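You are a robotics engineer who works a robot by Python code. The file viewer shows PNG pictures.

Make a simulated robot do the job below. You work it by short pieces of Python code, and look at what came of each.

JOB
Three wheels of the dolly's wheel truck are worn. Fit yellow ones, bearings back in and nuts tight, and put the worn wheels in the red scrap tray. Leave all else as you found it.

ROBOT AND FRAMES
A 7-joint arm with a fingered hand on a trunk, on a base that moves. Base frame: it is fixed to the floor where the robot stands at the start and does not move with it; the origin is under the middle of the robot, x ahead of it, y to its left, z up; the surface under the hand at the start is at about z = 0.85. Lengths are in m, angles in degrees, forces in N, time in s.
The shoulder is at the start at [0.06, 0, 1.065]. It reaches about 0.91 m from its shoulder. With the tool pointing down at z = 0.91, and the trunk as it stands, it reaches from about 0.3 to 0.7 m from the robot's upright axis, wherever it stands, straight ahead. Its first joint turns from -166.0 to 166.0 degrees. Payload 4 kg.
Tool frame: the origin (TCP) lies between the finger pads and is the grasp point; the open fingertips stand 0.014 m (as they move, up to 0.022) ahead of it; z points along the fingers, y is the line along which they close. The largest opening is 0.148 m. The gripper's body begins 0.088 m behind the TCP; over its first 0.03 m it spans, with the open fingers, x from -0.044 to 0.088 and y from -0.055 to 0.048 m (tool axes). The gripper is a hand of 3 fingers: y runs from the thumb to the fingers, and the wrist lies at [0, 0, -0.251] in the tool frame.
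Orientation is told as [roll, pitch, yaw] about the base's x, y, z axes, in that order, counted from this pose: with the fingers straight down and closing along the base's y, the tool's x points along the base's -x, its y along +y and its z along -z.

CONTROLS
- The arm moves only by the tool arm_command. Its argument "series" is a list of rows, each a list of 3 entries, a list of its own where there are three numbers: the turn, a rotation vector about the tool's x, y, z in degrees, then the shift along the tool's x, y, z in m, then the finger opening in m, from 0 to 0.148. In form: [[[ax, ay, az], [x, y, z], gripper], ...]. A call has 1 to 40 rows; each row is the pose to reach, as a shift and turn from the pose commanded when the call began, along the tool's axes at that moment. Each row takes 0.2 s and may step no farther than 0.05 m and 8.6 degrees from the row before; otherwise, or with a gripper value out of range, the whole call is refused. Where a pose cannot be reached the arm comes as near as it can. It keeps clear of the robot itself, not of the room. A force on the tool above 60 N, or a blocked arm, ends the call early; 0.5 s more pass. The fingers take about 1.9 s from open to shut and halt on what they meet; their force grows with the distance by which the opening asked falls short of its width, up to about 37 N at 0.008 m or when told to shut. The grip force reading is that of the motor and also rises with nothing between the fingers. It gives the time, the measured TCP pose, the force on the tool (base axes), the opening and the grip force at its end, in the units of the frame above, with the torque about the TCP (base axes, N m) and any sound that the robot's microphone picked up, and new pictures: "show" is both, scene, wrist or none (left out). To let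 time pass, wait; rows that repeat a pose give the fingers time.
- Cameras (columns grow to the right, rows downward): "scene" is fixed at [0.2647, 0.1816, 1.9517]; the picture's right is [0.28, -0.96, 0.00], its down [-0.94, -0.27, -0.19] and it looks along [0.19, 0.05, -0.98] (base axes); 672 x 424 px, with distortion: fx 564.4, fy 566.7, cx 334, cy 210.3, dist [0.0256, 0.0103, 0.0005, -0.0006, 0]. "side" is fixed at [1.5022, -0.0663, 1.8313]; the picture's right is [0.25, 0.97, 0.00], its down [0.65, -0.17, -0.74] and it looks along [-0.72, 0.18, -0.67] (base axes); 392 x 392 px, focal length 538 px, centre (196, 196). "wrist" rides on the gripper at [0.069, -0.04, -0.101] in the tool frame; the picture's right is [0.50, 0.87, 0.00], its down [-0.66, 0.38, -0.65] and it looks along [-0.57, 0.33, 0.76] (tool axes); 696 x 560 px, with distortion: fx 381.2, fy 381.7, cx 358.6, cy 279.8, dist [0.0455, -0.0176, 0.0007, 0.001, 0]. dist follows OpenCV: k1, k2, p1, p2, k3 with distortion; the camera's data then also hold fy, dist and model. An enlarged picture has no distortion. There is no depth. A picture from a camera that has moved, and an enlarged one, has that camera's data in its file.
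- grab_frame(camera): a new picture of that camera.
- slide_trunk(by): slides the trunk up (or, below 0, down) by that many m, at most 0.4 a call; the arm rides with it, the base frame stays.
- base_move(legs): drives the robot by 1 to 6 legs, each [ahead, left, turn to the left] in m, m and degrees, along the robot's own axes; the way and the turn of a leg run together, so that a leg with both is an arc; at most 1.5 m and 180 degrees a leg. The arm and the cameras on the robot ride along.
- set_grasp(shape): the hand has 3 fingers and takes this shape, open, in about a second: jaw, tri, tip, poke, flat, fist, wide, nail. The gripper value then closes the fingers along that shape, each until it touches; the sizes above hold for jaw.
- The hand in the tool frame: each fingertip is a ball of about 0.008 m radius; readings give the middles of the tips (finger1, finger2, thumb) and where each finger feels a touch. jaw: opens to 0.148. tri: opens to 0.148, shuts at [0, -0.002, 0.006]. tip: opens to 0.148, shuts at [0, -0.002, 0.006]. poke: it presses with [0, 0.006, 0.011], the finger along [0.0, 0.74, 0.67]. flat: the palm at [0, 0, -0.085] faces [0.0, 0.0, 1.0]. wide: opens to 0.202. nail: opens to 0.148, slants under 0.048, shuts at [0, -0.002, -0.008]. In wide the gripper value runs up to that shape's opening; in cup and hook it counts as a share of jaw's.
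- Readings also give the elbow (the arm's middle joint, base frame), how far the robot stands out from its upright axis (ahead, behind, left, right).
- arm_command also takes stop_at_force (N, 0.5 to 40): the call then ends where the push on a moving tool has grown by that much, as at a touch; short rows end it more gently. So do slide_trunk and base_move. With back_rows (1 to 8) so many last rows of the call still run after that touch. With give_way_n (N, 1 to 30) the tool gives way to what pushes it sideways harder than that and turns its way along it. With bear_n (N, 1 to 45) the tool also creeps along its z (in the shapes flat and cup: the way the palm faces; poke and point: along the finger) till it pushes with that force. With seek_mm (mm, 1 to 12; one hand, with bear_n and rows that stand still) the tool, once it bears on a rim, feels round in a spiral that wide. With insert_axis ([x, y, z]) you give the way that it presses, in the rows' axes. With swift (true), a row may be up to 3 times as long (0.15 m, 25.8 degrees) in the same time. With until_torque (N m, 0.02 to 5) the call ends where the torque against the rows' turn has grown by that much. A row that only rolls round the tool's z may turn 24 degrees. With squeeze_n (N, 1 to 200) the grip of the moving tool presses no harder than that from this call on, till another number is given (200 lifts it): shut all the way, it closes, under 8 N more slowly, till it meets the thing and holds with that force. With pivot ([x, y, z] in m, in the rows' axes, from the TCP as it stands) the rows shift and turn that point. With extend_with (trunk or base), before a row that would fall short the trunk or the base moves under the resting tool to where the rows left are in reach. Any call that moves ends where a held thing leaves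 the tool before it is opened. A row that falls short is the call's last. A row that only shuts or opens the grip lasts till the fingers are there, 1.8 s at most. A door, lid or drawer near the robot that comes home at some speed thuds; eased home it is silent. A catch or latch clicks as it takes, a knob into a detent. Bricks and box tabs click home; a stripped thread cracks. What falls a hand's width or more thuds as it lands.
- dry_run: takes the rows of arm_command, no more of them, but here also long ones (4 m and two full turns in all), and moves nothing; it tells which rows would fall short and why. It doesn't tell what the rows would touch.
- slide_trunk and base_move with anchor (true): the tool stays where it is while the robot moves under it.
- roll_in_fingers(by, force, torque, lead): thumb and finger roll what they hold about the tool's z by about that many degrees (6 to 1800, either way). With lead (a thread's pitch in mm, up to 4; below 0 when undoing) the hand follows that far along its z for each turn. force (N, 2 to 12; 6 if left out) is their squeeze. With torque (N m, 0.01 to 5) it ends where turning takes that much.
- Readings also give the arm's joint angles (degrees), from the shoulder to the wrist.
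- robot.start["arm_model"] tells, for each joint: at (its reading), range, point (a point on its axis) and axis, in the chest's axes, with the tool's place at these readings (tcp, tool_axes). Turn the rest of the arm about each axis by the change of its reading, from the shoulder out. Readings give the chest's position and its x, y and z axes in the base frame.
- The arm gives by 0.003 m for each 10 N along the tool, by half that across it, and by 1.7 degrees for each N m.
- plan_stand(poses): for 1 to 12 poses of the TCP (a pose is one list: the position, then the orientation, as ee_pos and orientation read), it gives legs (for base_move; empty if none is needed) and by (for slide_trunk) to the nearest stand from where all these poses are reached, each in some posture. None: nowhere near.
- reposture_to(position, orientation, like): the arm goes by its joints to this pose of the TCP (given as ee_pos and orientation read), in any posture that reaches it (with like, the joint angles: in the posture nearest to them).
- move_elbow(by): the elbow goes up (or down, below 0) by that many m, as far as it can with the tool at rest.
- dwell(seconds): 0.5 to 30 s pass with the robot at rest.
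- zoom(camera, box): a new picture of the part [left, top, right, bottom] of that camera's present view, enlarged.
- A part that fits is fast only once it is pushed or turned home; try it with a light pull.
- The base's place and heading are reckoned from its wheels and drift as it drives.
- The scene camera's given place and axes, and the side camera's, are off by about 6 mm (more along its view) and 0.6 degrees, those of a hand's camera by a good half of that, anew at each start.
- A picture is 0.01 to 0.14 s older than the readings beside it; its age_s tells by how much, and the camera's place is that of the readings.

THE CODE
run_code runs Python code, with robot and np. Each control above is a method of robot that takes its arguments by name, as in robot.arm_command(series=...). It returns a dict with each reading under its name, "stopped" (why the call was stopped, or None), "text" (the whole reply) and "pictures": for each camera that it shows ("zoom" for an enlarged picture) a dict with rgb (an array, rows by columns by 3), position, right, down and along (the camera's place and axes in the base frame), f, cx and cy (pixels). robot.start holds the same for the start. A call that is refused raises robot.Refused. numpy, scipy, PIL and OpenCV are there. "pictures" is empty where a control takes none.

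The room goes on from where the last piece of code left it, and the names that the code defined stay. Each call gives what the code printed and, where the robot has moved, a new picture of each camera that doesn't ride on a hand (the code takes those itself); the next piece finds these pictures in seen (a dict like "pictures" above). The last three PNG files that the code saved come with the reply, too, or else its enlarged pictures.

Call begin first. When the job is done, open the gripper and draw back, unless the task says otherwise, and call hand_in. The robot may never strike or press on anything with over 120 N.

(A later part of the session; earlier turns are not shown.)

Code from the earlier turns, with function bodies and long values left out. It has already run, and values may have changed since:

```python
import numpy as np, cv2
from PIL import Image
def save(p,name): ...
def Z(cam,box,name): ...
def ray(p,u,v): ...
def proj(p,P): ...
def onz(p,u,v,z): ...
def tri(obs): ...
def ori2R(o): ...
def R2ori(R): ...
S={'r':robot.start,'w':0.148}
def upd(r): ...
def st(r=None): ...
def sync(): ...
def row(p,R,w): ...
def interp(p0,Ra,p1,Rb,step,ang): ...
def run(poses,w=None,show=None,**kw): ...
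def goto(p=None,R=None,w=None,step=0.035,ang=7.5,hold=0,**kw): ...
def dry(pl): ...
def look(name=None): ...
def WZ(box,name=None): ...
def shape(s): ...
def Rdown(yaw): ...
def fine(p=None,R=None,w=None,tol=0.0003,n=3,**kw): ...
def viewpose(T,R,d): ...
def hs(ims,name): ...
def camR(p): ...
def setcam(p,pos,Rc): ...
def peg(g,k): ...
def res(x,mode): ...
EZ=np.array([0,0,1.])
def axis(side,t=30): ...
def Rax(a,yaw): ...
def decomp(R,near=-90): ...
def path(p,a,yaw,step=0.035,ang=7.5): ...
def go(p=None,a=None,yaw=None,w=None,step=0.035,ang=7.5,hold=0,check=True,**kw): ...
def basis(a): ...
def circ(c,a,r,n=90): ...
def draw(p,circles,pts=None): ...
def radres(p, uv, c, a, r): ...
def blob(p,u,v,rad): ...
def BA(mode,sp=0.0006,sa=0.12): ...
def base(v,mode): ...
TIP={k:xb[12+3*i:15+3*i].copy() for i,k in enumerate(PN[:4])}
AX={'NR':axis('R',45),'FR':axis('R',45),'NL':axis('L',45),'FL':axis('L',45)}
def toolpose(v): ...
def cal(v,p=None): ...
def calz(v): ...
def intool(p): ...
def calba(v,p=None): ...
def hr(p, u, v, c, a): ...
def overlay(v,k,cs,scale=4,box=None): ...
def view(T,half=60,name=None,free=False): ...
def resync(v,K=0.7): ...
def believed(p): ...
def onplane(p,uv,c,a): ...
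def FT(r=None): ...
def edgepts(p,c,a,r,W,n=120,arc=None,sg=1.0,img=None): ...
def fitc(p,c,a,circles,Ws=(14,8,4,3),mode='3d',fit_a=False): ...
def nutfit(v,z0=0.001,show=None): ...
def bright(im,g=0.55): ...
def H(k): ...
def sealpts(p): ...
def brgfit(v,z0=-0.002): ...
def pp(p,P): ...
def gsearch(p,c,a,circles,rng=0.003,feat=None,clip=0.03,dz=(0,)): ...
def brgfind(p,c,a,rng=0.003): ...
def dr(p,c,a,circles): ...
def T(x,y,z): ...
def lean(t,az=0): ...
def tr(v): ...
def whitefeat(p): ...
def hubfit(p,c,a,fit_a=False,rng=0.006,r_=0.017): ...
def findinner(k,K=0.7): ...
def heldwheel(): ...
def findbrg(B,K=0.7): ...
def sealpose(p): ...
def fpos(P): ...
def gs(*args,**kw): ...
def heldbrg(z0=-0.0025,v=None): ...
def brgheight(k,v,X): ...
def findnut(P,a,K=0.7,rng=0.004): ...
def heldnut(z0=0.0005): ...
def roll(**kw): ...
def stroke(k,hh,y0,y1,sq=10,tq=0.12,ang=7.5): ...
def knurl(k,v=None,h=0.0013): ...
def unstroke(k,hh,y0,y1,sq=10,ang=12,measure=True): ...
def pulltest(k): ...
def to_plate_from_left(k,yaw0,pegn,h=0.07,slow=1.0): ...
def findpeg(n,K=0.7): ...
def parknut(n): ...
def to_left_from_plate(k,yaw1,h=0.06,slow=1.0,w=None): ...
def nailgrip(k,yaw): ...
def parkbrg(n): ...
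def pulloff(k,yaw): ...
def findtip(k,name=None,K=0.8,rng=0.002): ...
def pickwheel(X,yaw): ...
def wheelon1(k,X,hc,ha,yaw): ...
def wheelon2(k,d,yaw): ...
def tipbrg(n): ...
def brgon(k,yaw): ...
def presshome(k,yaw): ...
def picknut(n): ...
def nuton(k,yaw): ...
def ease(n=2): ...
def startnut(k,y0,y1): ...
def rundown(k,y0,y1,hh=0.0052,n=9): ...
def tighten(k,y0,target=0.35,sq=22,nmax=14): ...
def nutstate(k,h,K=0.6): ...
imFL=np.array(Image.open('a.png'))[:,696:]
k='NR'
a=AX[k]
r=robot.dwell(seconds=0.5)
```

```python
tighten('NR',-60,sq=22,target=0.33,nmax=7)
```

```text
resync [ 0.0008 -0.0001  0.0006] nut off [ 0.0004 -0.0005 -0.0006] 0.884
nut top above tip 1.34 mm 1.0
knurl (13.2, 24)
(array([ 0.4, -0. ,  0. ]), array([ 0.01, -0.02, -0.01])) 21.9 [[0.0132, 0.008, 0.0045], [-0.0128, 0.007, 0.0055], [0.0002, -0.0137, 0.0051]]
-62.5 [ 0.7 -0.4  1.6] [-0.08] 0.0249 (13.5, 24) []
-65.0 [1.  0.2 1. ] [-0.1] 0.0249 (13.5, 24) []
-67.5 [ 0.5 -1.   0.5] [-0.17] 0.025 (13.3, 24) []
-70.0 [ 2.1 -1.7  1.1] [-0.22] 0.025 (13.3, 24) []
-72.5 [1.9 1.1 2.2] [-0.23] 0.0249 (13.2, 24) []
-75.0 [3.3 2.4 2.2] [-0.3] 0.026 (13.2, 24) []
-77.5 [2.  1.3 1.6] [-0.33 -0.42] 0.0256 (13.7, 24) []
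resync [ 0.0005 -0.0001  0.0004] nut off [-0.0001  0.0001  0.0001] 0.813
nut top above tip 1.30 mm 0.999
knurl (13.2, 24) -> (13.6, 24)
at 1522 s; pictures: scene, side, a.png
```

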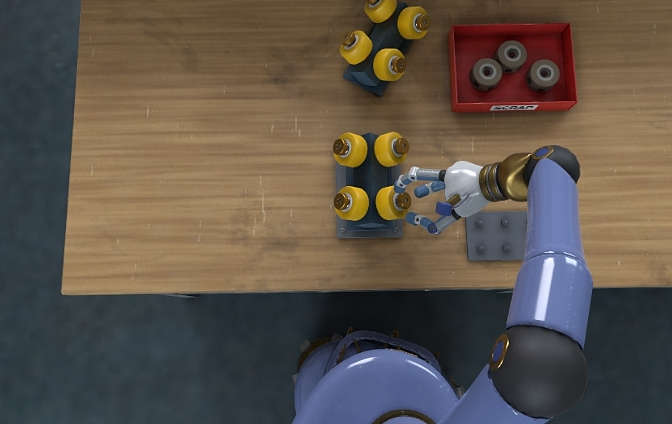

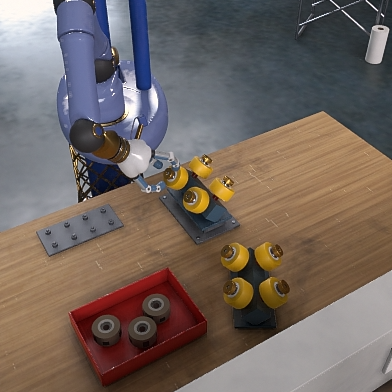

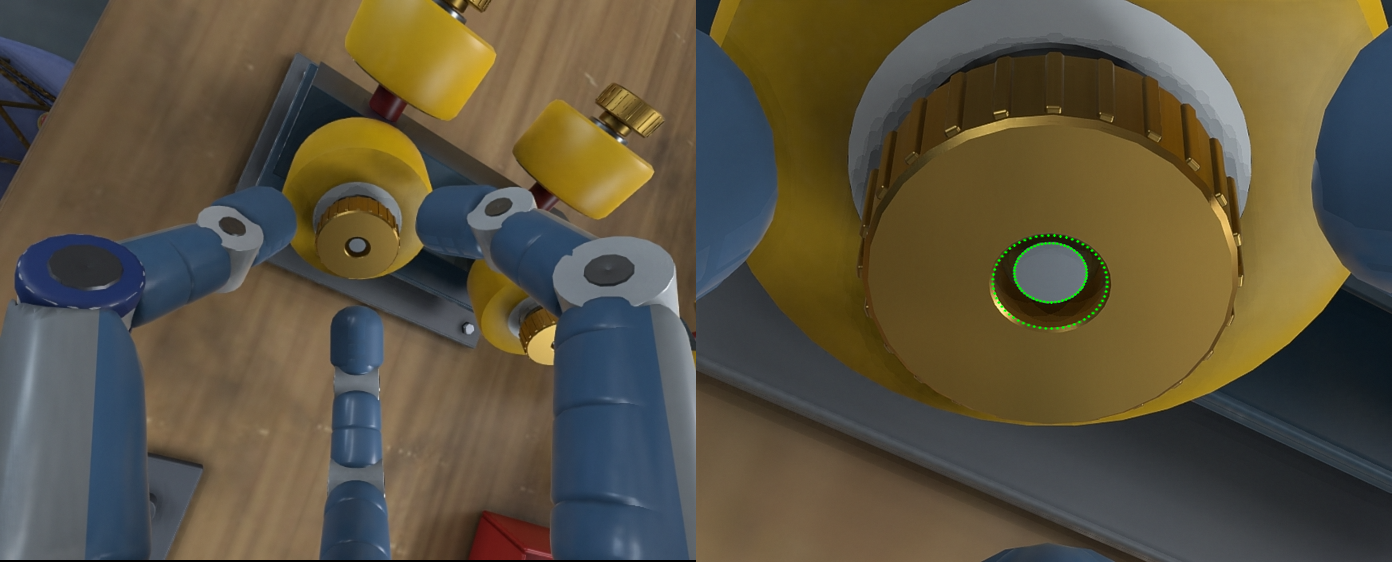

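```python
go(TIP['NR']+AX['NR']*0.08,AX['NR'],-80,check=False)
r=go([0.42,-0.06,1.12],EZ,-60,w=0.148,hold=2)
print(r['text'])
Z('scene',[310,110,430,250],'a.png'); Z('side',[150,140,260,250],'b.png'); Z('scene',[320,0,600,130],'c.png')
```

```text
time_s: 1525.3
ee_pos: [0.4181, -0.0614, 1.1206]
orientation: [0.2, 0.1, -60.2]
contact_force: [-0.7, 0.0, -0.5]
mean force: [-0.07, -0.06, 0.05]
moment: [-0.03, 0.0, -0.01]
width: 0.1474
grasp_force: 0.1
shape: tip
fingertips: [[0.071, 0.0409, 0.006], [-0.0709, 0.0407, 0.0056], [-0.0005, -0.082, 0.0055]]
joint angles: [9.8, 0.4, 0.0, 101.5, 0.2, 78.0, -39.7]
elbow: [0.0989, -0.0049, 1.4026]
joints allow a turn about the tool's z of: [210.0, -130.0]
trunk travel left (down, up): [-0.502, 0.088]
robot x, y, heading: [0.0026, -0.0005, 0.0]
stands out: [0.501, 0.285, 0.338, 0.261]
chest position: [0.0002, 0.0007, 1.0666]
chest axes: [[1.0, 0.0, -0.0002], [0.0, 1.0, 0.0], [0.0002, 0.0, 1.0]]
at 1525 s; pictures: scene, side, a.png, b.png, c.png
```

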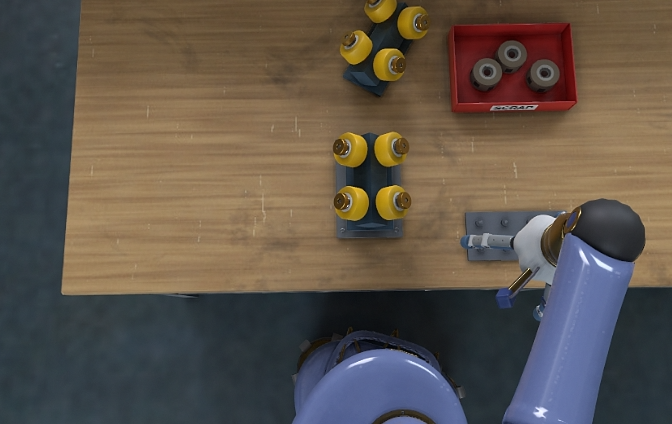

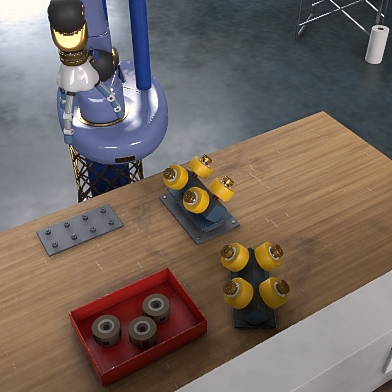

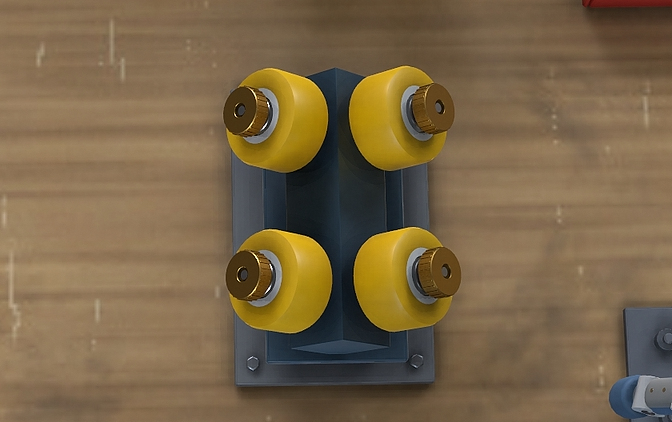

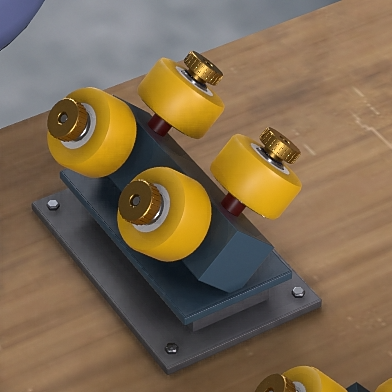

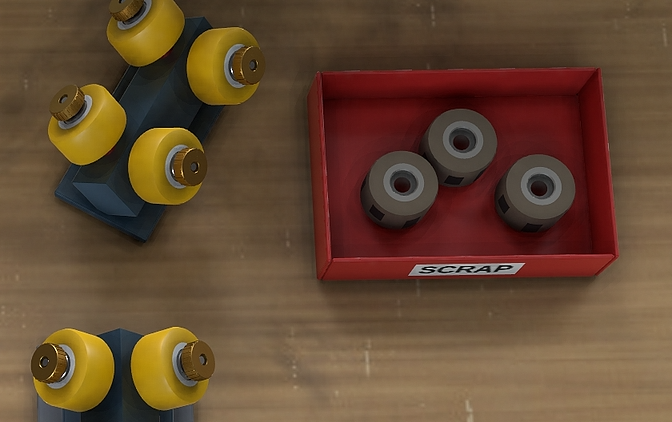

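Request:
hand_in()

```text
Handed in.
```

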